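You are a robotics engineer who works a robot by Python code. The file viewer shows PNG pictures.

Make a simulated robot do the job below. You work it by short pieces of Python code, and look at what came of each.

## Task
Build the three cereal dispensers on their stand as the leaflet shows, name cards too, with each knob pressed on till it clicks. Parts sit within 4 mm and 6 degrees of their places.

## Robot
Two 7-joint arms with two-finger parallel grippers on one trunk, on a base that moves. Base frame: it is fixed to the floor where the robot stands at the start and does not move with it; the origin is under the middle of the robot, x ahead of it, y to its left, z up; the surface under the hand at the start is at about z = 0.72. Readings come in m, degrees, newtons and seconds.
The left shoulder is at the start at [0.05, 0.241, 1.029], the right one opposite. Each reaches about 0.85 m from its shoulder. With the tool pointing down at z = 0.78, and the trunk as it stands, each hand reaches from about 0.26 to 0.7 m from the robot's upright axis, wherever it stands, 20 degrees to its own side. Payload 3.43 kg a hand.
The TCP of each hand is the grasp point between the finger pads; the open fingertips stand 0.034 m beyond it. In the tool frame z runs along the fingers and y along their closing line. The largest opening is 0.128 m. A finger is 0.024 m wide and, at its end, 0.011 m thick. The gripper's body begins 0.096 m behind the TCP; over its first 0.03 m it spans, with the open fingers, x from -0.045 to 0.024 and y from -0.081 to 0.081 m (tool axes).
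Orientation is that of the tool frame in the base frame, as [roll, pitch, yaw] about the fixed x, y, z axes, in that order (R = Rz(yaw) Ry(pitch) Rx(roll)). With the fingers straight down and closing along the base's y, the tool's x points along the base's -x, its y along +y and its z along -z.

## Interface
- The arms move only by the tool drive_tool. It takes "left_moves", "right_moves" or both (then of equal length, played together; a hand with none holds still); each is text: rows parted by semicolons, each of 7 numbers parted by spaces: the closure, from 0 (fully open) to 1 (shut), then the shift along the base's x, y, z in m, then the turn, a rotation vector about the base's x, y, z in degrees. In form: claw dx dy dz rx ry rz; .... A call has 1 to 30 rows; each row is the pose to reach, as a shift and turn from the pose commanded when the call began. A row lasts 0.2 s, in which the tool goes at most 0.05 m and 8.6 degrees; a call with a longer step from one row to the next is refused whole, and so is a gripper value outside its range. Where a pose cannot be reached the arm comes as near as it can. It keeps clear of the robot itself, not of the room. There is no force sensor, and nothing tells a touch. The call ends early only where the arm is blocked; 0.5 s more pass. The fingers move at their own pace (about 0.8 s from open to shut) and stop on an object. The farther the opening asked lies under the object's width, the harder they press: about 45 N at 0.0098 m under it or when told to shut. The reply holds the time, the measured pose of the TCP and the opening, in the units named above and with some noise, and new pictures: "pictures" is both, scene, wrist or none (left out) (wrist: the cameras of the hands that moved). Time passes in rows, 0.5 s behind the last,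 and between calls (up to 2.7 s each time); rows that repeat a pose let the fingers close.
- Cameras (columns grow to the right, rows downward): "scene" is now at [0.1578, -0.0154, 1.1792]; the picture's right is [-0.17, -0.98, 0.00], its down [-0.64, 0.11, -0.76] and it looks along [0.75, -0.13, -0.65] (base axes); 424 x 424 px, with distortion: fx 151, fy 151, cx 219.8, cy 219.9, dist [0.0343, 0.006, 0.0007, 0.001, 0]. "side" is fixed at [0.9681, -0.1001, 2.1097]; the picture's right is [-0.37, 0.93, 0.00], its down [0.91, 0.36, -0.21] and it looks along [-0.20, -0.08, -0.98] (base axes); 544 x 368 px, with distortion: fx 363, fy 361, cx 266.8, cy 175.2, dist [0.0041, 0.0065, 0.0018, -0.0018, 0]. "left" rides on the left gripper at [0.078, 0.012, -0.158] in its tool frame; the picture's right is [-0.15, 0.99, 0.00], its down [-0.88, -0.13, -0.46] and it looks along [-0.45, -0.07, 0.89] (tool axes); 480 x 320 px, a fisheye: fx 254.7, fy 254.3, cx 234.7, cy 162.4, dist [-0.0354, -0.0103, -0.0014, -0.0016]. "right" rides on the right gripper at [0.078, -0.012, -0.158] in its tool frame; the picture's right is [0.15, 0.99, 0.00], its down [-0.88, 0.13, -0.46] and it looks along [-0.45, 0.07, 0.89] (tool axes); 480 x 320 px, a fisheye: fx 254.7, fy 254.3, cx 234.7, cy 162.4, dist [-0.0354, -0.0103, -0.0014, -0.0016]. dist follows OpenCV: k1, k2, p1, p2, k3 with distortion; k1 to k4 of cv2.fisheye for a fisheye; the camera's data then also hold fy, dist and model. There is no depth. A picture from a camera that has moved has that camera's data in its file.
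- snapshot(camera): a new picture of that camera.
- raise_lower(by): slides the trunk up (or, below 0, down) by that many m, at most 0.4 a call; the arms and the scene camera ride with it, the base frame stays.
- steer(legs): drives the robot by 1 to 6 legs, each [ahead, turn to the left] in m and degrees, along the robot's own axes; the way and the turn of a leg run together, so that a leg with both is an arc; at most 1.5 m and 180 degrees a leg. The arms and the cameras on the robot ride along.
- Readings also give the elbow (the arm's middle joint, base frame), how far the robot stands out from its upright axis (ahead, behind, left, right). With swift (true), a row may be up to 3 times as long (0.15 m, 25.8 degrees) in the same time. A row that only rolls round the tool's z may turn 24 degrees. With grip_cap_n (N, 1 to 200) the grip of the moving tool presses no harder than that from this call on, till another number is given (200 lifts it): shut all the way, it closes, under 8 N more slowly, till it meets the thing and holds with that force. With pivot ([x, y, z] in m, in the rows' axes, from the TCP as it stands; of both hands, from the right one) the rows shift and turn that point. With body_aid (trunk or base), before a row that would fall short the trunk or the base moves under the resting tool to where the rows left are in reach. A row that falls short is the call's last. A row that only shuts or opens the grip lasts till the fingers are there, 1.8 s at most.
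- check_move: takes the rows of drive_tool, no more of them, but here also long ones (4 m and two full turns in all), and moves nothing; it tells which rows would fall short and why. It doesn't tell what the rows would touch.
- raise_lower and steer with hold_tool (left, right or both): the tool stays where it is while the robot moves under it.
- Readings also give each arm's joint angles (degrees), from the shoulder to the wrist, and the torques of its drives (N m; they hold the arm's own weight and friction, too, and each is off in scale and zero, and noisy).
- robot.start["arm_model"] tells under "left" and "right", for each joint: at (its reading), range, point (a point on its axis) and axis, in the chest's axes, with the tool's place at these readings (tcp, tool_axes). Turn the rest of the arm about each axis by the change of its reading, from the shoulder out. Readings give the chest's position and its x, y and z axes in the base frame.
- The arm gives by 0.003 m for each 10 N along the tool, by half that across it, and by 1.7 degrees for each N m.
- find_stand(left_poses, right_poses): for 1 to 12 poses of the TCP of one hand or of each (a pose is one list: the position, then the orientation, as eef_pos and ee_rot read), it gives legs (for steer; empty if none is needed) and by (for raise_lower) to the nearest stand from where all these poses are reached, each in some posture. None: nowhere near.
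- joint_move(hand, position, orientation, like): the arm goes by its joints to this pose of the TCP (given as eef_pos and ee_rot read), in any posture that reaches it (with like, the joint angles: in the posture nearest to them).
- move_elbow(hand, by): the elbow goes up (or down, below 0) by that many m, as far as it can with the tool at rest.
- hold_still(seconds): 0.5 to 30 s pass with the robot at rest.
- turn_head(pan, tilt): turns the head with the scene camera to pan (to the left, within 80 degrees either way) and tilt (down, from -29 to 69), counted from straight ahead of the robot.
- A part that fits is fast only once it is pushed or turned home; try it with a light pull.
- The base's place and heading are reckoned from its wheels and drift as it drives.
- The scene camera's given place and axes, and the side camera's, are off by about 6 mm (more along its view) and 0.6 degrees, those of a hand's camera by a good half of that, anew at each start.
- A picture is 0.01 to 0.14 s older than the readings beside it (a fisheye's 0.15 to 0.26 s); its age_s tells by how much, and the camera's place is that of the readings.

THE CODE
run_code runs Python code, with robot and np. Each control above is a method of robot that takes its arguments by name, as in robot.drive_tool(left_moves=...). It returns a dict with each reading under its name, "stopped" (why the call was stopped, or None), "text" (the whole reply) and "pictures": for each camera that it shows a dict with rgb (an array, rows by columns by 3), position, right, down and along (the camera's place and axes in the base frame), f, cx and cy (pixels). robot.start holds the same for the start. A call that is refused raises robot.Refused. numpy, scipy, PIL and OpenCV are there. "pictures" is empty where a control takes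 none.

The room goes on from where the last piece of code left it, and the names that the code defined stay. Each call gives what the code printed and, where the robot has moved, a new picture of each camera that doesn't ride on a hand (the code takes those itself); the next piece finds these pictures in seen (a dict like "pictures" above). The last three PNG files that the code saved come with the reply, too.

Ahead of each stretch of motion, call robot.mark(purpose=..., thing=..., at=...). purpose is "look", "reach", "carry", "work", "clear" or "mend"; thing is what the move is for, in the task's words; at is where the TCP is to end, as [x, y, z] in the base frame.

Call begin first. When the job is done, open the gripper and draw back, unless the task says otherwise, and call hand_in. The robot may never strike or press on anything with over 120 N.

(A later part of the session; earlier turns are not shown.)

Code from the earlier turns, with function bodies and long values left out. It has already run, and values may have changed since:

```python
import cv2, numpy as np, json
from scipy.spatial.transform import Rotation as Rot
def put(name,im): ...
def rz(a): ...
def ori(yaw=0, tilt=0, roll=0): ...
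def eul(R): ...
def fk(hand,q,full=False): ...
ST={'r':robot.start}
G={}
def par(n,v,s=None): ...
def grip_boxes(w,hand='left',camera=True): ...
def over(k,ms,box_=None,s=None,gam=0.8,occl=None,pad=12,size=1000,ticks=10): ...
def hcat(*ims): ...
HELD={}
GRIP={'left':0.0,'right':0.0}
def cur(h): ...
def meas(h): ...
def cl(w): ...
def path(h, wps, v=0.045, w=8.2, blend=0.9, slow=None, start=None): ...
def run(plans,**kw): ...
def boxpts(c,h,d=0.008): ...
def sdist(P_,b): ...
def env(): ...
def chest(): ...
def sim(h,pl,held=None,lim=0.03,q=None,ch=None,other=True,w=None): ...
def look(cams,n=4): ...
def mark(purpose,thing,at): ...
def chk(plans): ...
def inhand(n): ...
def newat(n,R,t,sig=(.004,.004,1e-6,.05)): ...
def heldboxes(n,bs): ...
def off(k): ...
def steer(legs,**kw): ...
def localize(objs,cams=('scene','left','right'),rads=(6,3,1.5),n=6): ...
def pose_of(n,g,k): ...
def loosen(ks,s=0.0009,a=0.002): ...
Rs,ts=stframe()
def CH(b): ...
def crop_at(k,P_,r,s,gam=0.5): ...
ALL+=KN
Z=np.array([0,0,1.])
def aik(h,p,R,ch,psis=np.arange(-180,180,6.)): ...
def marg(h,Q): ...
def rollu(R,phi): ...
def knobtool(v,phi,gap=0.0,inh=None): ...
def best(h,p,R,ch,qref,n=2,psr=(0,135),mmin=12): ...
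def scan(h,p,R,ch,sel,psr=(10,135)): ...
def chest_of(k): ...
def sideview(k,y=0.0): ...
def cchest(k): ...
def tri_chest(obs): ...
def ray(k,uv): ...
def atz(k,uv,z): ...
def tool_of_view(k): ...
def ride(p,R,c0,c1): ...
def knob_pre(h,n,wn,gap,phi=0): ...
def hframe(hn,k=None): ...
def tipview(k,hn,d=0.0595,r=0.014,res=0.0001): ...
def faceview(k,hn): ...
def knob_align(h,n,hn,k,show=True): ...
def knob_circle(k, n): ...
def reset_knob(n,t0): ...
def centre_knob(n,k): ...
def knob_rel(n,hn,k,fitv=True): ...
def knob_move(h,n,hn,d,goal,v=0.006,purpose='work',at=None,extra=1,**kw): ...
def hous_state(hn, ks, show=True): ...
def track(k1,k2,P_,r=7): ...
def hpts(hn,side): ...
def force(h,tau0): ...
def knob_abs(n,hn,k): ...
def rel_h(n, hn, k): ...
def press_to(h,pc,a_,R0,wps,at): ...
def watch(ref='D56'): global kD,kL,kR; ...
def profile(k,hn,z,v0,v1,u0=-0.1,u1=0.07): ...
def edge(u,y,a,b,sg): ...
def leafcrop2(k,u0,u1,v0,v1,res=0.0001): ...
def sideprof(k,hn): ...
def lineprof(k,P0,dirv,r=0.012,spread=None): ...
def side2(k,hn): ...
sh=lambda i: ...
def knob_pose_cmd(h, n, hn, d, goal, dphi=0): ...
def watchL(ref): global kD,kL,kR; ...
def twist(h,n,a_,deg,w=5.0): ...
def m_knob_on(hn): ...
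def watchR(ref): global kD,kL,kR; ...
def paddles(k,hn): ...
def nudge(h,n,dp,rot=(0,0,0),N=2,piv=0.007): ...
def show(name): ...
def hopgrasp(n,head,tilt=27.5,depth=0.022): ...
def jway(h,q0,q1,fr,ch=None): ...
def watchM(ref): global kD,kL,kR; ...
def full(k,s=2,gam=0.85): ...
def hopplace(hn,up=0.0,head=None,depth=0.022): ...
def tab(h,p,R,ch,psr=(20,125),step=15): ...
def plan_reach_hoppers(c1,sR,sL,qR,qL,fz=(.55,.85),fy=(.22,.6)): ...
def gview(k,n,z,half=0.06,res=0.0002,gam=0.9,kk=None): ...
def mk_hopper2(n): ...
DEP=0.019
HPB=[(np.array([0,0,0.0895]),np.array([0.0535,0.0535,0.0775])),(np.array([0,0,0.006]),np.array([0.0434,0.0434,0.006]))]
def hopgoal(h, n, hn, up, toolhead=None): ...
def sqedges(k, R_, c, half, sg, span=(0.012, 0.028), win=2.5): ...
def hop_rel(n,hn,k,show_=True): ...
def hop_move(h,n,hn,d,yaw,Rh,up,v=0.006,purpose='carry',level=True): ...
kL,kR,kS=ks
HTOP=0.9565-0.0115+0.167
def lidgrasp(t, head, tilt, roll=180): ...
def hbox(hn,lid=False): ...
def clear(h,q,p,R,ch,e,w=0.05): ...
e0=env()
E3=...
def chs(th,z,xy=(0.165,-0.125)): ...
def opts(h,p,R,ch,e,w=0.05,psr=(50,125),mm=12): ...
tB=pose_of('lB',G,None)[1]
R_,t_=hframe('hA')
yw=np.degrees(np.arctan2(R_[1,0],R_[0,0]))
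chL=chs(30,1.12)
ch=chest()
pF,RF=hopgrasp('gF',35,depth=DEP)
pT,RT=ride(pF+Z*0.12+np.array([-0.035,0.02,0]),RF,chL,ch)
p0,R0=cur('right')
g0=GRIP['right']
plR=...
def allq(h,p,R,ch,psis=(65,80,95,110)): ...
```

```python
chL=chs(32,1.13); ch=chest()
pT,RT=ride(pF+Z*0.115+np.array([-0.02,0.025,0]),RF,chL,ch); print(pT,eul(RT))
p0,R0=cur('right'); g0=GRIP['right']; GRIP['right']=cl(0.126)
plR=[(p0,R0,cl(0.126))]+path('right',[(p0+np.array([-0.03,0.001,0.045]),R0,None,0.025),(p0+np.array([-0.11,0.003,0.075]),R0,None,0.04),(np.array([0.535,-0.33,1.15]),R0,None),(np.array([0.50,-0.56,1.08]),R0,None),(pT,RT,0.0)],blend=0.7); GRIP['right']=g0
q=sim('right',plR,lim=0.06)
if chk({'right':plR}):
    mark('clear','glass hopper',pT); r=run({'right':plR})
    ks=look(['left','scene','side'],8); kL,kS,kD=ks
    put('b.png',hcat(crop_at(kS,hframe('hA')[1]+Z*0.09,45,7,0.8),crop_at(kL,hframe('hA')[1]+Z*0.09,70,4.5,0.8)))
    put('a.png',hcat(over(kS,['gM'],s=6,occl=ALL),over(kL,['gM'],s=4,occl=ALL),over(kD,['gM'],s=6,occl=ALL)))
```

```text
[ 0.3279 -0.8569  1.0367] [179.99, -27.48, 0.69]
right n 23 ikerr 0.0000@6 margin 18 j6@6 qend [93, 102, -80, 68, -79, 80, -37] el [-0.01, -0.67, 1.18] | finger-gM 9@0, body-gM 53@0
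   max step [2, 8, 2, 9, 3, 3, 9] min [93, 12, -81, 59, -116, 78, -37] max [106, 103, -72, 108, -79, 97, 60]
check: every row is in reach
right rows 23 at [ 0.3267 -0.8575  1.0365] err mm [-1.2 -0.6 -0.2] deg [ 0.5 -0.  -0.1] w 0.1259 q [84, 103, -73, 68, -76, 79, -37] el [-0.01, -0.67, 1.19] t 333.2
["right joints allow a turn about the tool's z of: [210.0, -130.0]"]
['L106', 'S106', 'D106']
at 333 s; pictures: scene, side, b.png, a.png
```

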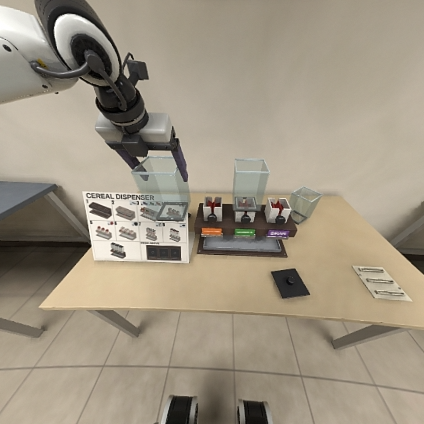

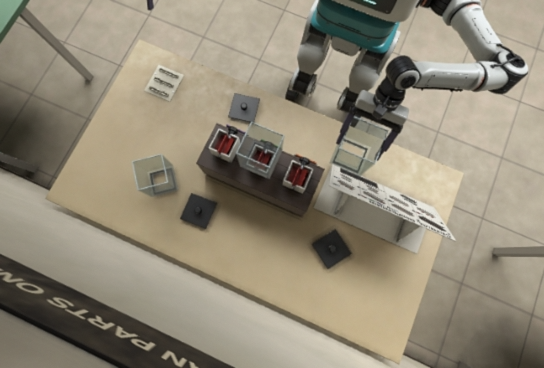

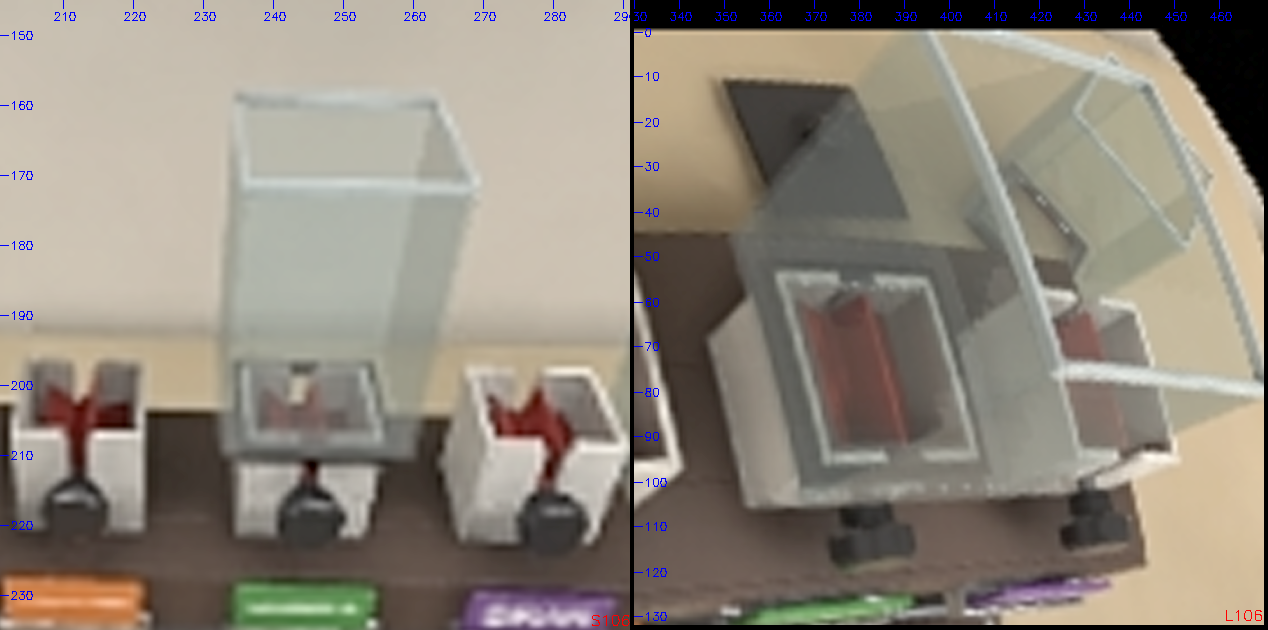

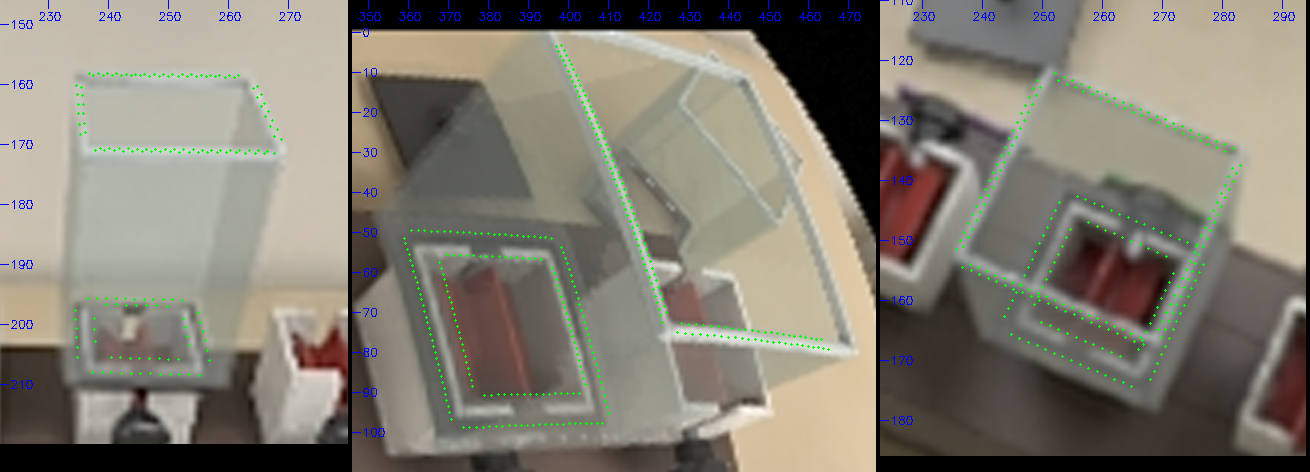

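```python
def hop_inhand(n,k,fix=True):
    # refit the hopper in the hand from the rim's bright line and the collar's outer edge
    h,pn,R0_,t0_=HELD[n]; Rh,th=pose_of(n,G,k); o={}
    for ax in(0,1):
        for s in(1,-1):
            for t in(1,-1):
                P0=th+Rh[:,2]*0.167+Rh[:,ax]*s*0.052+Rh[:,1-ax]*t*0.035
                u,cc=lineprof(k,P0,Rh[:,ax]*s,0.006,Rh[:,1-ax]*0.008); y=cc[:,2]-0.5*cc[:,0]; y=y-np.linspace(y[:10].mean(),y[-10:].mean(),len(y)); w=np.maximum(y-0.5*y.max(),0)
                o[ax,s,t]=(round(float((u*w).sum()/max(w.sum(),1e-9)),1),int(y.max()))
    print(o); print('collar',sqedges(k,Rh,th+Rh[:,2]*0.012,0.0434,1)[0].round(2))
hop_inhand('gL',kL)
Ri,ti=inhand('gL'); print((Ri.T@[0,1,0]).round(4),(Ri.T@[0,0,1]).round(4))
pp,Rp,_=hopgoal('left','gL','hC',0.014); print(pp,eul(Rp))
plL=path('left',[(pp+[-0.02,0.03,0.015],Rp,None,0.03),(pp,Rp,None,0.015)]); plL.append(plL[-1])
sim('left',plL,held=heldboxes('gL',HPB),w=0.106,lim=0.05); chk({'left':plL})
```

```text
{(0, 1, 1): (-0.4, 58), (0, 1, -1): (-0.3, 71), (0, -1, 1): (-3.4, 5), (0, -1, -1): (-2.9, 4), (1, 1, 1): (2.6, 39), (1, 1, -1): (4.1, 8), (1, -1, 1): (0.1, 42), (1, -1, -1): (0.5, 27)}
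collar [-0.08 -0.02  0.07 43.3 ]
[ 0.0011 -1.      0.0063] [ 0.468  -0.005  -0.8837]
[ 0.6924 -0.1016  1.1217] [179.59, -27.91, -2.06]
left n 11 ikerr 0.0000@10 margin 27 j2@10 qend [107, 4, -92, 48, -96, 80, 45] el [0.37, 0.11, 1.27] | held-leaf 7@4, held-hC 14@9, finger-gM 14@9, held-w1 26@9, held-gM 27@9, held-kC 37@9
   max step [1, 6, 1, 8, 0, 1, 2] min [107, 4, -92, 48, -97, 80, 45] max [109, 38, -85, 96, -96, 90, 58]
check: every row is in reach
at 333 s; pictures: scene, side
```

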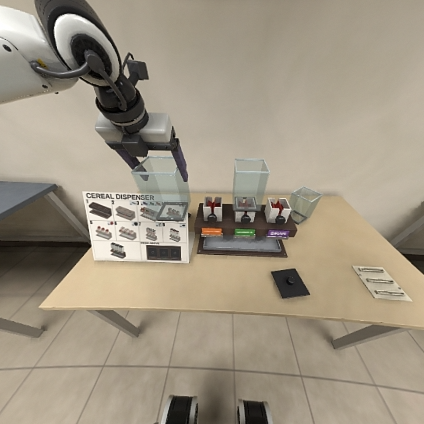

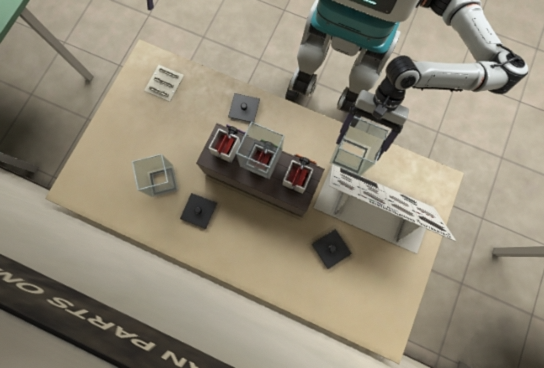

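```python
Ri,ti=inhand('gL'); Rn=ori(0,27.5,180).T; Rn=Rn@rz(90*round(np.degrees(np.arctan2((Rn.T@Ri)[1,0],(Rn.T@Ri)[0,0]))/90)); print(np.degrees(Rot.from_matrix(Rn.T@Ri).as_rotvec()).round(2))
h_,pn,_,_=HELD['gL']; HELD['gL']=(h_,pn,Rn,ti+(Ri-Rn)[:,2]*0.012); par(pn,np.zeros(6),1e-6*np.ones(6))
pp,Rp,_=hopgoal('left','gL','hC',0.014); print(pp,eul(Rp))
plL=path('left',[(np.array([0.60,-0.075,1.139]),Rp,None,0.035),(pp+[-0.02,0.006,0.015],Rp,None,0.03),(pp,Rp,None,0.015)]); plL.append(plL[-1])
sim('left',plL,held=heldboxes('gL',HPB),w=0.106,lim=0.05)
mark('carry','glass hopper',pp); r=run({'left':plL})
ks=look(['left','scene'],8); kL,kS=ks; loosen([kL])
d,yaw,hc,Rh=hop_rel('gL','hC',kL)
put('b.png',hcat(crop_at(kS,hframe('hC')[1]+Z*0.09,45,7,0.8),over(kL,['gL'],s=3,occl=ALL)))
```

```text
[ 0.36  0.41 -0.06]
[ 0.6934 -0.1025  1.1217] [180.0, -27.5, -2.31]
left n 11 ikerr 0.0000@10 margin 26 j2@10 qend [107, 3, -92, 46, -96, 81, 44] el [0.37, 0.1, 1.27] | finger-gM 13@9, held-hC 14@9, held-w1 26@9, held-gM 27@9, held-leaf 30@4, held-kC 37@9
   max step [1, 6, 1, 10, 0, 2, 5] min [107, 3, -92, 46, -97, 81, 44] max [110, 38, -85, 96, -96, 90, 61]
left rows 11 at [ 0.6952 -0.1031  1.1233] err mm [ 1.9 -0.6  1.6] deg [-0.1 -0.3  0.1] w 0.1058 q [105, 3, -87, 46, -101, 83, 44] el [0.37, 0.1, 1.26] t 335.5
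["left joints allow a turn about the tool's z of: [210.0, -130.0]"]
['L107', 'S107']
housing outer [ 0.68  3.55  0.9  37.99] inner [ 0.68  3.63  0.72 33.8 ] collar(in hand resid) [ 0.   -0.45 -0.43 43.28]
hopper foot rel housing rim mm [ 2.5 -0.8 16.4] yaw -0.61 axis [-0.0046  0.0011  1.    ]
at 336 s; pictures: scene, side, a.png, b.png
```

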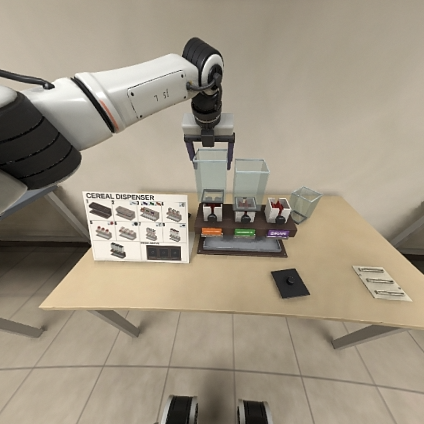

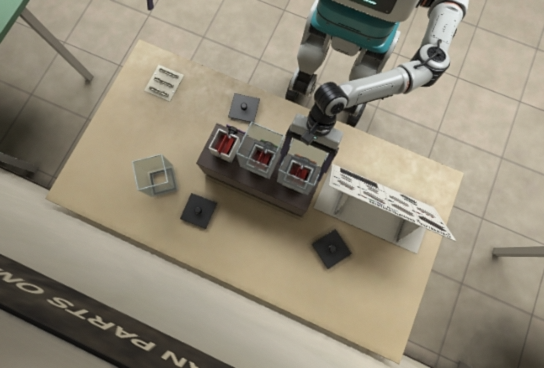

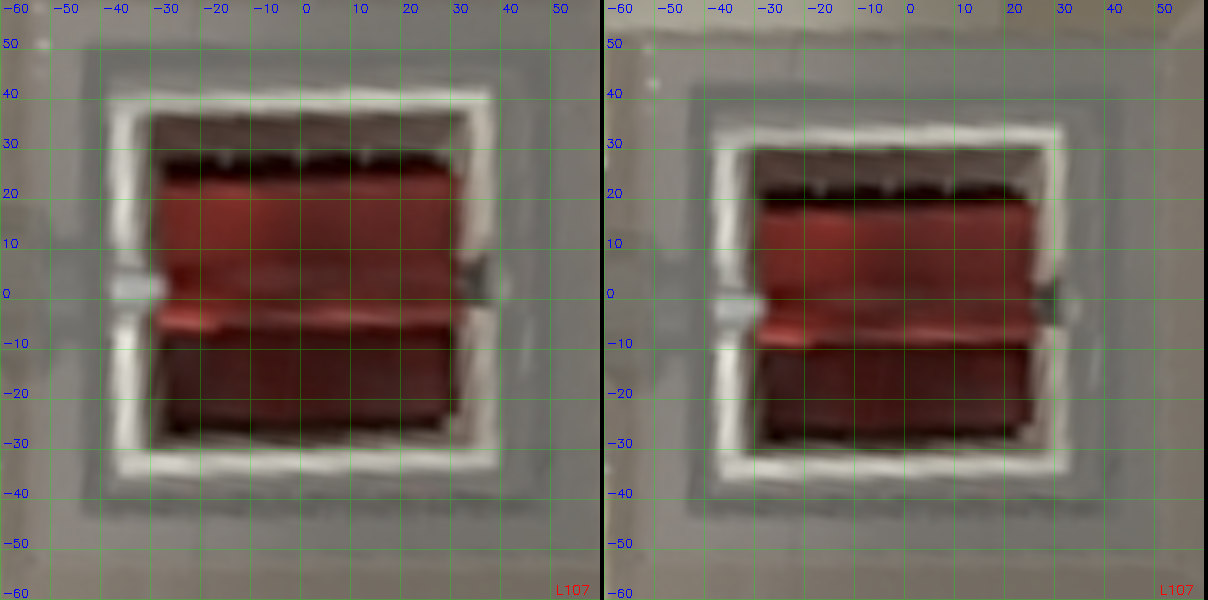

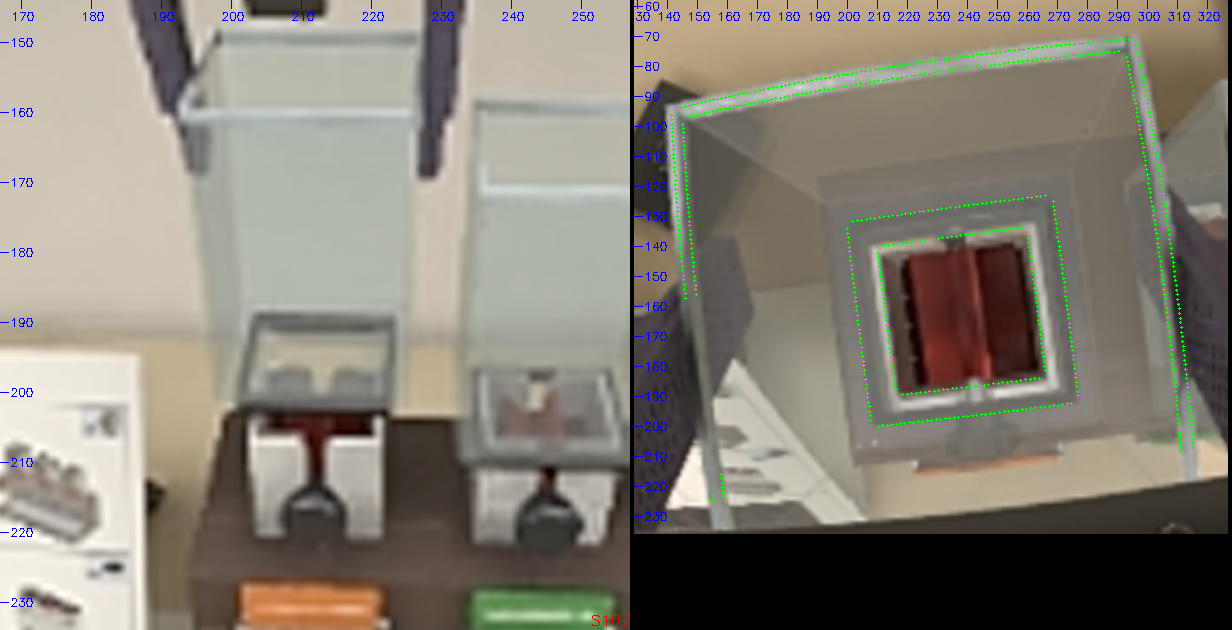

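```python
r=hop_move('left','gL','hC',d,yaw,Rh,0.0045)
ks=look(['left','scene'],8); kL,kS=ks
d,yaw,hc,Rh=hop_rel('gL','hC',kL)
```

```text
left rows 5 at [ 0.6914 -0.1029  1.111 ] err mm [-0.2 -1.2  1.2] deg [-0.1 -0.1 -0. ] w 0.1058 q [104, 4, -88, 48, -101, 83, 46] el [0.38, 0.11, 1.26] t 337.3
["left joints allow a turn about the tool's z of: [210.0, -130.0]"]
['L108', 'S108']
housing outer [-2.05  1.52  0.68 38.89] inner [-1.35  1.7   0.29 33.12] collar(in hand resid) [ 0.1  -0.4  -0.57 43.42]
hopper foot rel housing rim mm [ 0.1 -0.5  5. ] yaw 0.22 axis [0.0021 0.0029 1.    ]
at 337 s; pictures: scene, side, a.png
```

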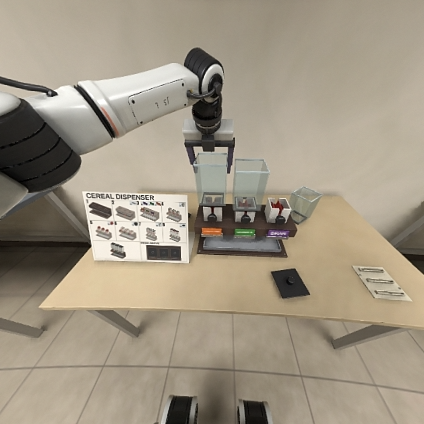

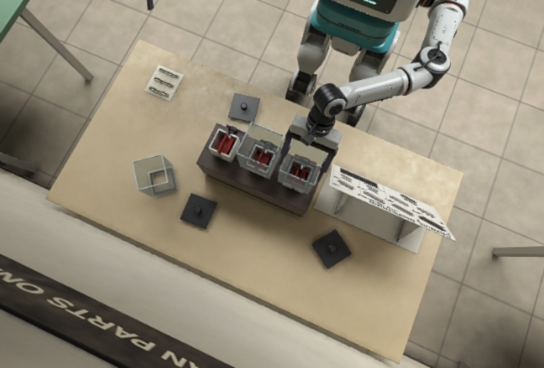

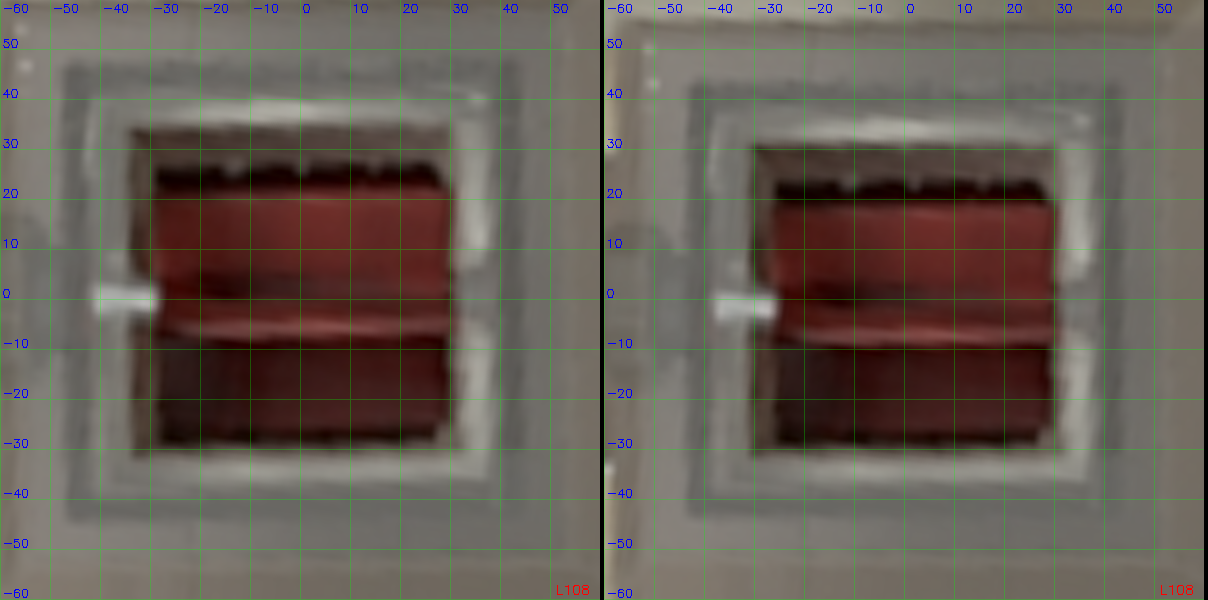

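```python
tau0=np.array(ST['r']['left_joint torques']); pb=meas('left')[0]
r=hop_move('left','gL','hC',d*[0.5,1,1],0,Rh,-0.0135,v=0.005,level=False)
print('went down',((meas('left')[0]-pb)*1000).round(1),'F',force('left',tau0))
ks=look(['left','scene'],8); kL,kS=ks
put('a.png',hcat(crop_at(kS,hframe('hC')[1]+Z*0.09,45,7,0.8),over(kL,['gL'],s=3.5,occl=ALL)))
```

```text
left rows 7 at [ 0.6927 -0.1013  1.0933] err mm [ 1.1 -0.1  2. ] deg [-0.1 -0.2 -0. ] w 0.1058 q [102, 5, -88, 51, -102, 81, 47] el [0.38, 0.11, 1.25] t 338.9
["left joints allow a turn about the tool's z of: [220.0, -120.0]"]
went down [  1.3   1.6 -17.7] F [-0.1 -0.3  0. ]
['L109', 'S109']
at 339 s; pictures: scene, side, a.png
```

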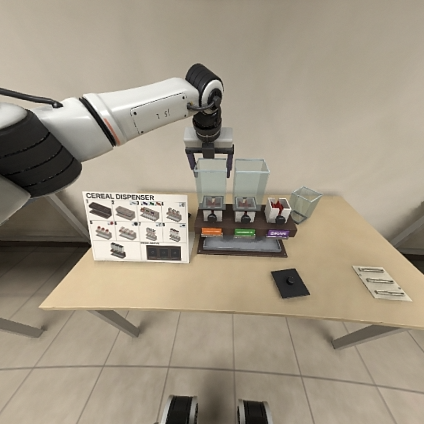

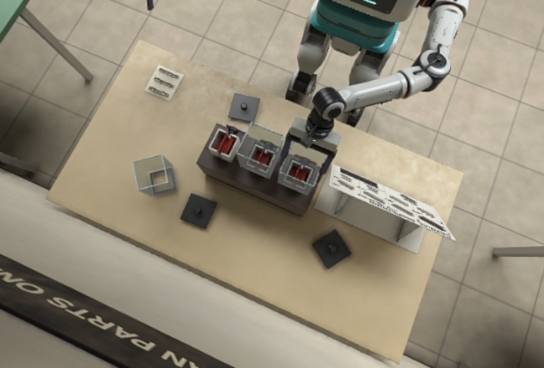

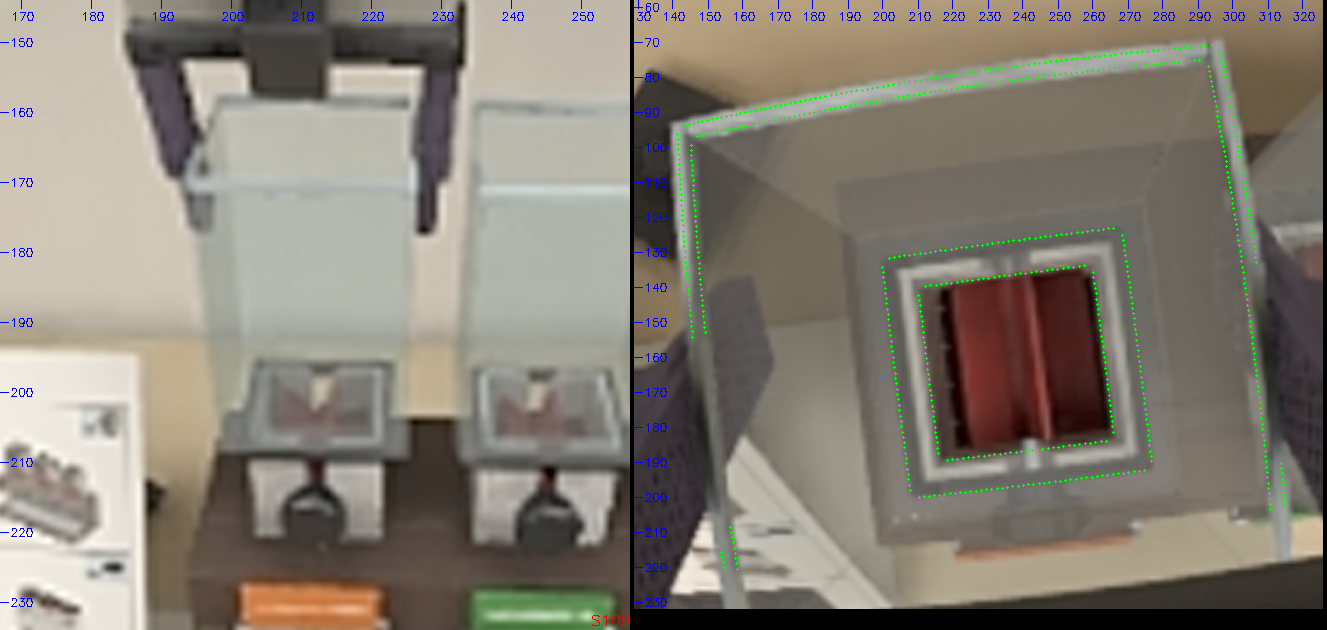

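```python
tC=pose_of('lC',G,None)[1]; tA=pose_of('lA',G,None)[1]
for th in(-30,-40,-50):
  for z in(1.13,1.18):
    row=[]
    for hd in(-90,-70,-50,-30,-10,10,30):
      for tl in(-10,0,10,20,30):
        o=opts('left',*lidgrasp(tC,hd,tl),chs(th,z),E3,psr=(65,125))
        if o:
            c=[x[2][0] for x in o]; row.append((round(min(c)*1000),hd,tl,o[int(np.argsort(c)[0])],len(o)))
    row.sort(key=lambda x:-x[0]); print(th,z)
    for a,b,c,d_,n in row[:5]: print('    ',a,b,c,d_[0],d_[1],d_[2][1],n)
```

```text
-30 1.13
     -19 -10 -10 65.0 [61, 47, -47, 36, -117, 96, 2] arm-leaf 4
     -19 10 -10 65.0 [60, 48, -46, 35, -114, 95, 20] arm-leaf 4
     -22 30 -10 65.0 [58, 51, -44, 38, -111, 94, 40] arm-leaf 4
     -23 -30 -10 65.0 [59, 48, -46, 40, -120, 96, -14] arm-leaf 4
     -29 -50 -10 65.0 [56, 49, -45, 47, -123, 96, -31] arm-leaf 4
-30 1.18
     -1 -30 -10 65.0 [58, 43, -47, 30, -122, 89, -19] arm-leaf 4
     -7 -50 -10 65.0 [54, 45, -45, 38, -125, 90, -34] arm-leaf 4
     -13 -70 -10 65.0 [50, 47, -42, 46, -127, 89, -49] arm-leaf 4
     -16 -90 0 65.0 [42, 52, -34, 54, -120, 85, -71] arm-leaf 4
     -16 -90 10 65.0 [40, 54, -30, 50, -110, 82, -78] arm-leaf 4
-40 1.13
     -28 -10 -10 65.0 [36, 62, -22, 52, -117, 99, 6] arm-leaf 4
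     -28 10 -10 65.0 [35, 63, -20, 50, -114, 98, 24] arm-leaf 4
     -31 -30 -10 65.0 [35, 62, -22, 55, -120, 99, -11] arm-leaf 4
     -32 30 -10 65.0 [31, 64, -16, 52, -111, 96, 43] arm-leaf 4
     -37 -50 -10 65.0 [31, 62, -19, 60, -123, 99, -28] arm-leaf 4
-40 1.18
     -8 10 -10 65.0 [35, 58, -22, 43, -116, 92, 20] arm-leaf 4
     -9 -10 -10 65.0 [36, 58, -24, 44, -119, 93, 3] arm-leaf 4
     -11 30 -10 65.0 [31, 59, -18, 45, -113, 90, 39] arm-leaf 4
     -12 -30 -10 65.0 [34, 57, -23, 48, -122, 93, -14] arm-leaf 4
     -17 -50 -10 65.0 [30, 58, -21, 54, -125, 93, -30] arm-leaf 4
-50 1.13
     -33 -10 -10 65.0 [-2, 66, 18, 60, -117, 100, 5] arm-leaf 4
     -33 10 -10 65.0 [-4, 66, 20, 58, -114, 99, 23] arm-leaf 4
     -36 -30 -10 65.0 [-3, 65, 18, 63, -120, 101, -12] arm-leaf 4
     -36 30 -10 65.0 [-8, 66, 25, 59, -112, 98, 42] arm-leaf 4
     -40 -90 10 65.0 [-26, 61, 42, 71, -109, 90, -76] arm-leaf 2
-50 1.18
     -14 -10 -10 65.0 [2, 62, 12, 53, -120, 94, 3] arm-leaf 4
     -14 10 -10 65.0 [1, 63, 14, 52, -117, 93, 20] arm-leaf 4
     -16 30 -10 65.0 [-3, 63, 18, 52, -114, 92, 39] arm-leaf 4
     -18 -30 -10 65.0 [1, 62, 12, 57, -123, 95, -14] arm-leaf 4
     -22 -50 -10 65.0 [-2, 61, 14, 62, -126, 94, -31] arm-leaf 4
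at 339 s; pictures: none, as the robot has not moved
```

```python
def opts2(h,p,R,ch,e,psis,w=0.05):
    Q,EL,PS=aik(h,p,R,ch,np.array(psis,float)); o=[]
    for s in psis:
        c=[q for q,x in zip(Q,PS) if x==s and q[5]>0]
        if c:
            q=max(c,key=lambda q:marg(h,q)-0.2*abs(q[0]-80)); cl_=clear(h,q,p,R,ch,e,w); o.append('%d:%s %d%s'%(s,q.round().astype(int).tolist(),cl_[0]*1000,cl_[1][0]+cl_[1].split('-')[1]))
    return ' | '.join(o)
for th in(-30,-38,-46):
  for z in(1.18,1.22):
    print(th,z)
    for hd,tl in((-36.5,0),(-36.5,10),(0,0),(0,10),(-80,15)):
        print('   ',hd,tl,opts2('left',*lidgrasp(tC,hd,tl),chs(th,z),E3,(90,110,130)))
```

```text
-30 1.18
    -36.5 0 90:[58, 59, -70, 54, -98, 74, -14] 10aleaf | 110:[75, 60, -103, 54, -81, 65, -14] 29aleaf | 130:[90, 55, -133, 54, -61, 56, -17] 45aleaf
    -36.5 10 90:[45, 67, -58, 67, -99, 64, -11] -2aleaf | 110:[74, 69, -101, 67, -82, 53, -11] 16aleaf | 130:[97, 63, -140, 67, -63, 43, -15] 30aleaf
    0 0 90:[58, 59, -70, 54, -98, 74, 23] 10aleaf | 110:[75, 60, -103, 54, -81, 65, 23] 29aleaf | 130:[90, 55, -133, 54, -61, 56, 19] 45aleaf
    0 10 90:[46, 66, -60, 71, -108, 66, 34] -3aleaf | 110:[76, 68, -104, 71, -93, 54, 36] 15aleaf | 130:[99, 62, -141, 71, -75, 43, 34] 29aleaf
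    -80 15 90:[49, 64, -60, 53, -84, 68, -69] 0aleaf | 110:[69, 66, -97, 53, -65, 59, -72] 18aleaf | 130:[88, 63, -132, 53, -43, 52, -79] 32aleaf
-30 1.22
    -36.5 0 90:[54, 55, -68, 47, -99, 70, -17] 19aleaf | 110:[68, 56, -98, 47, -81, 62, -17] 35aleaf | 130:[80, 53, -126, 47, -61, 55, -20] 48aleaf
    -36.5 10 90:[42, 63, -57, 61, -100, 61, -13] 4aleaf | 110:[64, 65, -95, 61, -83, 50, -13] 21aleaf | 130:[85, 61, -130, 61, -63, 41, -17] 33aleaf
    0 0 90:[54, 55, -68, 47, -99, 70, 20] 19aleaf | 110:[68, 56, -98, 47, -81, 62, 20] 35aleaf | 130:[80, 53, -126, 47, -61, 55, 17] 48aleaf
    0 10 90:[43, 62, -59, 65, -109, 62, 32] 3aleaf | 110:[66, 65, -97, 65, -94, 51, 34] 19aleaf | 130:[87, 60, -133, 65, -76, 40, 33] 32aleaf
    -80 15 90:[46, 60, -59, 46, -84, 65, -74] 8aleaf | 110:[61, 62, -91, 46, -64, 57, -76] 23aleaf | 130:[76, 59, -123, 46, -42, 51, -82] 35aleaf
-38 1.18
    -36.5 0 90:[35, 71, -46, 63, -100, 74, -12] 10aleaf | 110:[67, 74, -94, 63, -83, 64, -11] 33aleaf | 130:[96, 69, -139, 63, -64, 54, -15] 51aleaf
    -36.5 10 90:[7, 74, -19, 73, -100, 64, -10] -2aleaf | 110:[51, 82, -78, 73, -85, 52, -10] 18aleaf
    0 0 90:[35, 71, -46, 63, -100, 74, 25] 10aleaf | 110:[67, 74, -94, 63, -83, 64, 25] 33aleaf | 130:[96, 69, -139, 63, -64, 54, 22] 51aleaf
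    0 10 90:[10, 74, -23, 78, -109, 66, 34] -3aleaf | 110:[58, 82, -86, 78, -95, 54, 37] 17aleaf
    -80 15 90:[15, 73, -26, 61, -86, 68, -69] 0aleaf | 110:[48, 79, -75, 61, -67, 58, -71] 20aleaf | 130:[95, 76, -138, 61, -46, 49, -78] 36aleaf
-38 1.22
    -36.5 0 90:[34, 66, -47, 57, -101, 70, -14] 19aleaf | 110:[56, 70, -86, 57, -84, 61, -14] 39aleaf | 130:[81, 67, -126, 57, -65, 52, -17] 55aleaf
    -36.5 10 90:[11, 70, -25, 68, -102, 61, -13] 4aleaf | 110:[40, 77, -70, 68, -86, 49, -12] 23aleaf | 130:[86, 75, -132, 68, -66, 38, -16] 36aleaf
    0 0 90:[34, 66, -47, 57, -101, 70, 22] 19aleaf | 110:[56, 70, -86, 57, -84, 61, 23] 39aleaf | 130:[81, 67, -126, 57, -65, 52, 20] 55aleaf
    0 10 90:[12, 70, -28, 72, -111, 62, 32] 3aleaf | 110:[45, 77, -75, 72, -97, 50, 36] 21aleaf | 130:[90, 74, -136, 72, -81, 38, 36] 34aleaf
    -80 15 90:[19, 68, -31, 54, -86, 65, -72] 8aleaf | 110:[40, 74, -69, 54, -67, 56, -75] 26aleaf | 130:[73, 74, -119, 54, -45, 48, -81] 40aleaf
-46 1.18
    -36.5 0 90:[-11, 74, 0, 68, -101, 74, -12] 10aleaf | 110:[6, 85, -33, 68, -85, 63, -12] 35aleaf | 130:[-62, 98, 19, 68, -67, 52, -15] 54aleaf
    -36.5 10 90:[-36, 70, 25, 78, -101, 65, -12] -2aleaf | 110:[-60, 81, 32, 78, -86, 52, -11] 19aleaf | 130:[4, 96, -48, 78, -68, 40, -15] 34aleaf
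    0 0 90:[-11, 74, 0, 68, -101, 74, 24] 10aleaf | 110:[6, 85, -33, 68, -85, 63, 25] 35aleaf | 130:[-62, 98, 19, 68, -67, 52, 22] 54aleaf
    0 10 90:[-35, 71, 22, 82, -110, 66, 33] -4aleaf | 110:[-60, 82, 32, 82, -97, 53, 36] 17aleaf | 130:[-8, 97, -36, 82, -82, 40, 36] 33aleaf
    -80 15 90:[-28, 71, 19, 65, -86, 68, -70] 0aleaf | 110:[-42, 81, 15, 65, -68, 57, -73] 21aleaf | 130:[-10, 92, -34, 65, -47, 48, -80] 39aleaf
-46 1.22
    -36.5 0 90:[-3, 70, -10, 63, -103, 71, -14] 19aleaf | 110:[15, 80, -44, 63, -86, 60, -13] 41aleaf | 130:[78, 81, -123, 63, -67, 50, -16] 58aleaf
    -36.5 10 90:[-26, 68, 13, 72, -103, 61, -14] 4aleaf | 110:[-32, 79, 2, 72, -87, 49, -13] 23aleaf | 130:[93, 89, -139, 72, -69, 37, -17] 38aleaf
    0 0 90:[-3, 70, -10, 63, -103, 71, 22] 19aleaf | 110:[15, 80, -44, 63, -86, 60, 23] 41aleaf | 130:[78, 81, -123, 63, -67, 50, 20] 58aleaf
    0 10 90:[-25, 68, 11, 77, -112, 62, 31] 2aleaf | 110:[-29, 80, -1, 77, -99, 50, 35] 21aleaf
    -80 15 90:[-18, 69, 7, 59, -87, 65, -73] 8aleaf | 110:[-17, 78, -12, 59, -68, 55, -76] 27aleaf | 130:[35, 86, -80, 59, -47, 47, -83] 43aleaf
at 339 s; pictures: none, as the robot has not moved
```

```python
R_,t_=hframe('hC'); yw=np.degrees(np.arctan2(R_[1,0],R_[0,0]))+0.4
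newat('gL',rz(yw),np.array([t_[0],t_[1],0.9565-0.0115]),sig=(.002,.002,.002,.03))
chC=chs(-33,1.22); ch=chest()
pT,RT=ride(np.array([0.83,0.13,1.11]),ori(-20,0,180),chC,ch); print(pT,eul(RT))
p0,R0=cur('left'); p0=p0-Z*0.0012; g0=GRIP['left']; wo=cl(0.117); GRIP['left']=wo
plL=[(p0,R0,g0),(p0,R0,wo)]+path('left',[(p0-Rs[:,0]*0.03+Z*0.045,R0,None,0.025),(p0-Rs[:,0]*0.11+Z*0.07,R0,None,0.04),(np.array([0.545,0.0,1.145]),R0,None),(np.array([0.51,0.23,1.10]),ori(2,15,180),cl(0.09)),(pT,RT,cl(0.052))],blend=0.7,start=(p0,R0)); GRIP['left']=g0
q=sim('left',plL[1:],lim=0.06)
if chk({'left':plL}): pass
```

```text
[0.4588 0.4392 1.0727] [-180.0, 0.02, 10.74]
left n 20 ikerr 0.0000@19 margin 8 j6@19 qend [113, 76, -96, 72, -90, 107, 9] el [0.17, 0.41, 1.22] | finger-gL 4@3, finger-gM 7@0, body-gL 53@0, body-gM 55@0
   max step [2, 8, 1, 10, 2, 3, 6] min [102, 5, -96, 51, -102, 81, 9] max [114, 76, -88, 105, -86, 107, 66]
check: every row is in reach
at 339 s; pictures: scene, side
```

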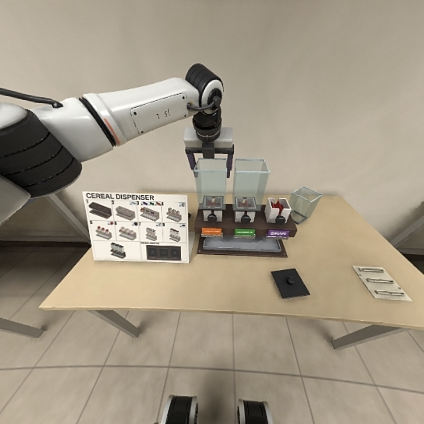

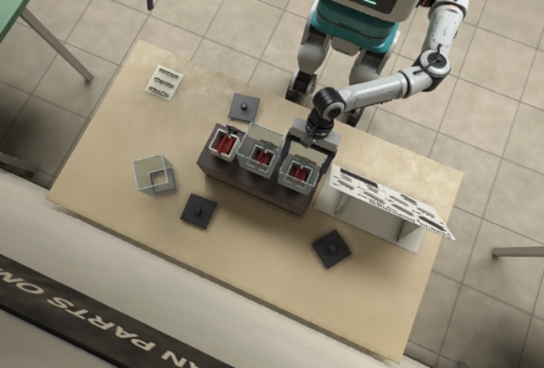

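```python
pT,RT=ride(np.array([0.84,0.125,1.11]),ori(-20,12,180),chC,ch)
GRIP['left']=wo
plL=[(p0,R0,g0),(p0,R0,wo)]+path('left',[(p0-Rs[:,0]*0.03+Z*0.045,R0,None,0.025),(p0-Rs[:,0]*0.11+Z*0.07,R0,None,0.04),(np.array([0.545,0.0,1.145]),R0,None),(np.array([0.51,0.23,1.10]),ori(2,20,180),cl(0.09)),(pT,RT,cl(0.052))],blend=0.7,start=(p0,R0)); GRIP['left']=g0
q=sim('left',plL[1:],lim=0.06)
mark('clear','glass hopper',pT); r=run({'left':plL})
ks=look(['scene','side'],8); kS,kD=ks
put('a.png',hcat(over(kS,['gM','gL'],s=7,occl=ALL),over(kD,['gM','gL'],s=7,occl=ALL)))
put('b.png',hcat(crop_at(kS,hframe('hA')[1]+Z*0.09,60,6,0.8),crop_at(kD,hframe('hA')[1]+Z*0.09,60,5,0.8)))
```

```text
left n 20 ikerr 0.0000@19 margin 17 j6@19 qend [111, 83, -91, 83, -93, 98, 12] el [0.14, 0.42, 1.2] | finger-gL 4@3, finger-gM 7@0, body-gL 53@0, body-gM 55@0
   max step [2, 8, 1, 10, 2, 2, 6] min [102, 5, -92, 51, -102, 81, 12] max [114, 83, -88, 108, -90, 98, 66]
left rows 21 at [0.4702 0.4392 1.0739] err mm [ 0.3 -0.9  1.2] deg [0.2 0.  0.1] w 0.0665 q [101, 83, -80, 83, -94, 99, 13] el [0.14, 0.42, 1.2] t 344.3
["left joints allow a turn about the tool's z of: [180.0, -160.0]"]
['S110', 'D110']
at 345 s; pictures: scene, side, a.png, b.png
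```

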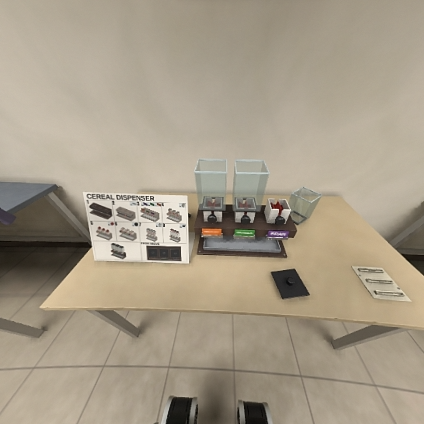

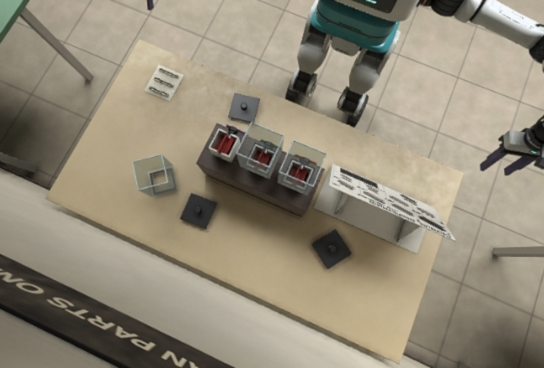

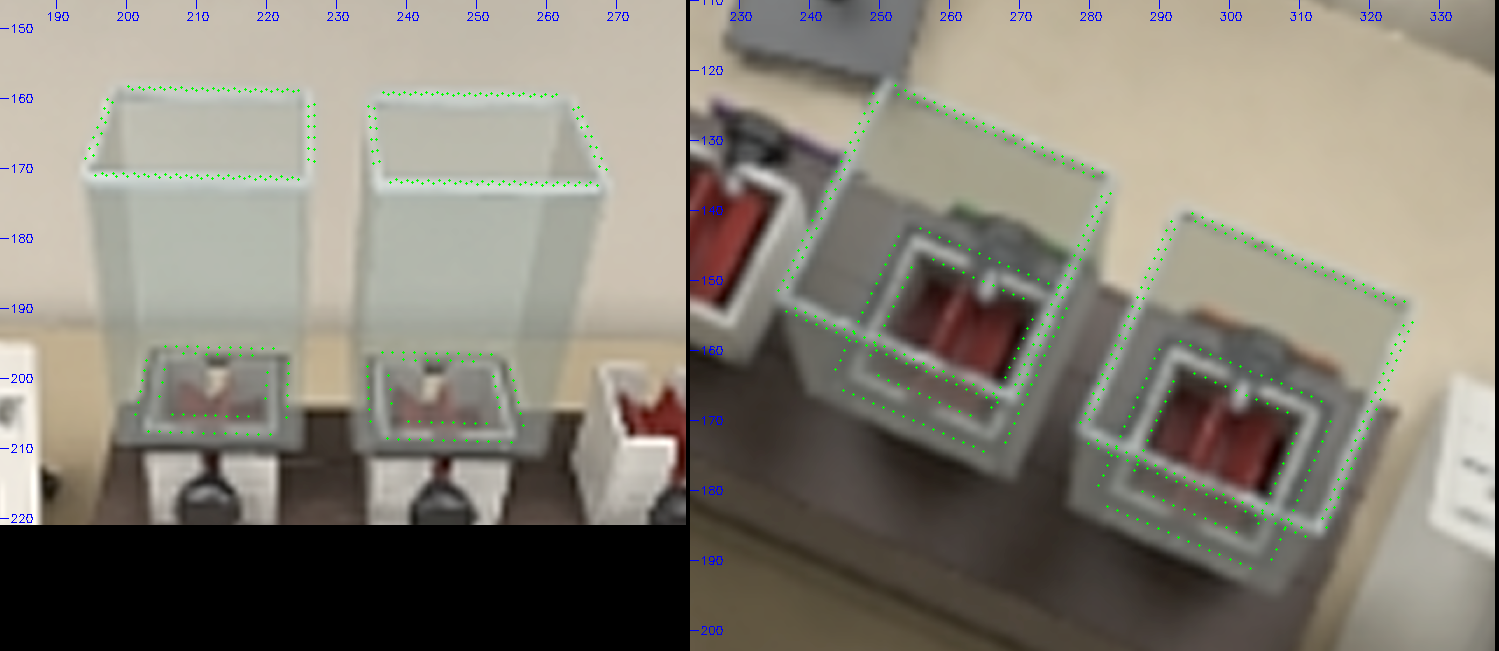

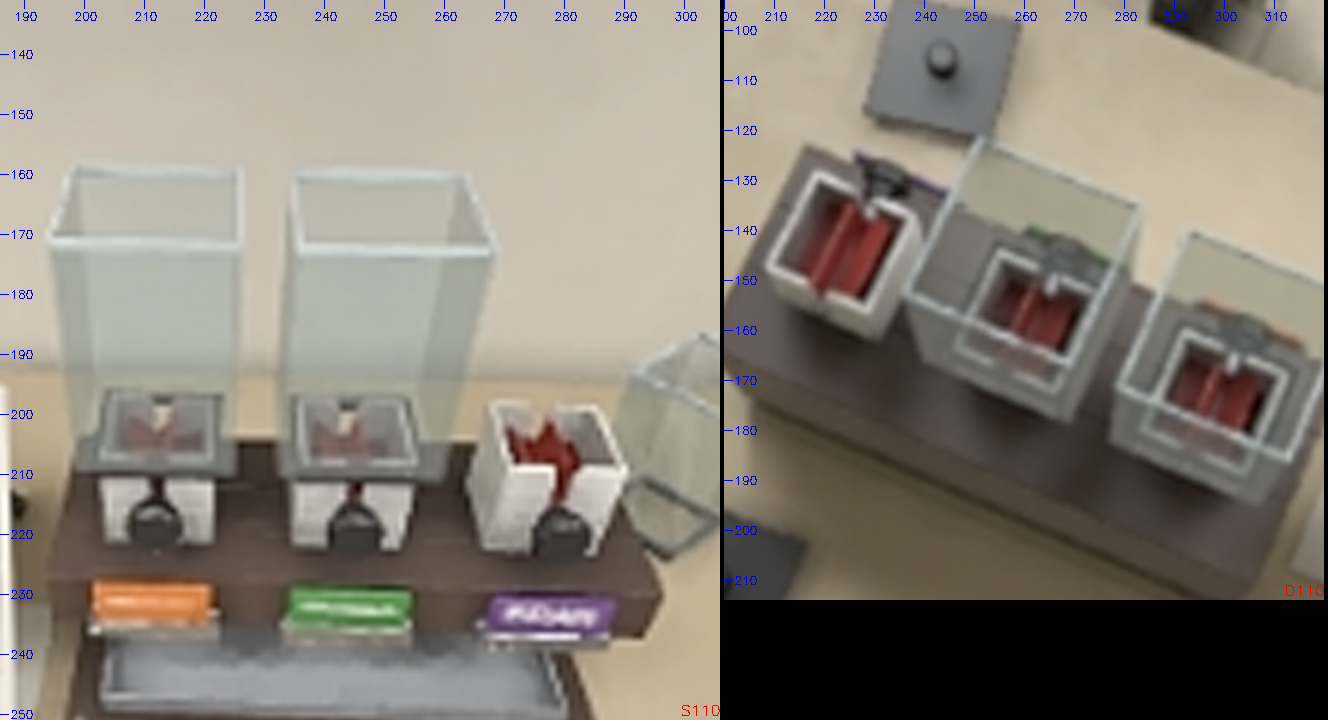

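```python
ch=chest(); e=env(); e.pop('table')
def sweep(chs_list):
    ch=chest(); e=env(); out={}
    for h in('left','right'):
        q=np.array(ST['r'][h+'_joint angles']); b=(1,'')
        for c in chs_list:
            p,R=ride(*cur(h),ch,c); d=clear(h,q,p,R,c,e,ST['r'][h+'_grip_width'])
            fp=np.concatenate([boxpts(cc,hh,0.01) for cc,hh in grip_boxes(ST['r'][h+'_grip_width'])[:4]]+([boxpts(cc,hh,0.01)@inhand(n)[0].T+inhand(n)[1] for n in HELD if HELD[n][0]==h for cc,hh in LDB]))@R.T+p
            for n,bs in e.items():
                for x in bs:
                    dd=sdist(fp,x).min()
                    if dd<d[0]: d=(dd,'finger/held-'+n)
            if d[0]<b[0]: b=d
        out[h]=(round(b[0],3),b[1],p.round(3))
    print(out)
LDB=[(np.array([0,0,0.006]),np.array([0.0535,0.0535,0.0065]))]
lst=[chs(-2.3,1.18,(0.0174+0.146*f,-0.117-0.006*f)) for f in np.linspace(0,1,4)]+[chs(t,1.18,(0.1634,-0.123)) for t in np.linspace(0,36,9)]+[chs(32,1.13,(0.1634,-0.123))]
sweep(lst)
mark('reach','glass hopper',[0.837,-0.56,1.035])
steer([[0.146,0],[0,34.3]])
```

```text
{'left': (np.float64(0.084), 'finger/held-leaf', array([0.223, 0.594, 1.017])), 'right': (np.float64(0.059), 'finger/held-gF', array([ 0.836, -0.558,  0.981]))}
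left [0.2261, 0.5972, 1.0735] [-179.9, -11.8, 45.1] w 0.0525 q [100.9, 82.9, -80.1, 83.2, -94.0, 99.1, 12.8] el [-0.0364, 0.3962, 1.2008]
right [0.8375, -0.5568, 1.0371] [-179.5, -27.4, 34.5] w 0.1259 q [83.3, 102.6, -73.4, 68.3, -75.6, 78.2, -37.3] el [0.4534, -0.5881, 1.197]
base [0.1647, -0.1224, 31.7] chest [0.162, -0.1224, 1.185] t 347.8 head [2.0, 41.9]
at 348 s; pictures: scene, side
```

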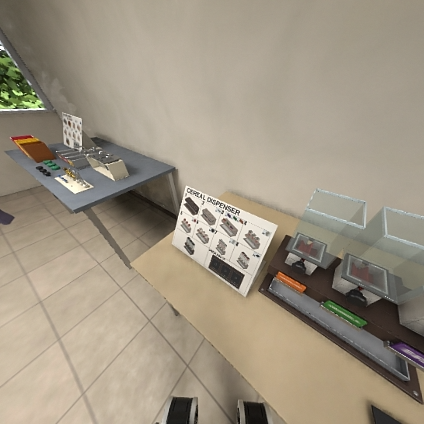

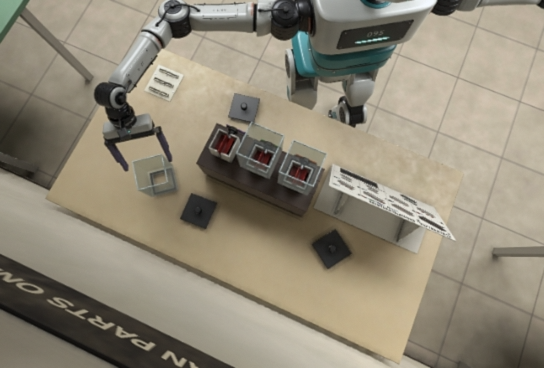

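```python
ks=localize(['stand','tray','hB','lB','leaf','gF'],cams=('scene','right'))
kS,kR=ks
put('a.png',over(kR,['stand','hB','lB','gF','gM'],s=2.5,occl=ALL))
print(chest()[0],eul(chest()[1]),cur('right')[0],off(kR)[0])
```

```text
['S111', 'R111']
e9 [-0.0013 -0.0027 -0.0034] sd [0.0006 0.0006 0.0013]
S111/stand:104,0.12 S111/tray:62,0.36 S111/hB:23,0.35 S111/lB:7,0.08 R111/hB:42,0.22 R111/lB:63,0.63 R111/gF:264,0.57
[ 0.1611 -0.1236  1.185 ] [-0.01, 0.0, 31.73] [ 0.8352 -0.5603  1.0371] [ 0.0021 -0.0002 -0.0018]
at 348 s; pictures: a.png
```

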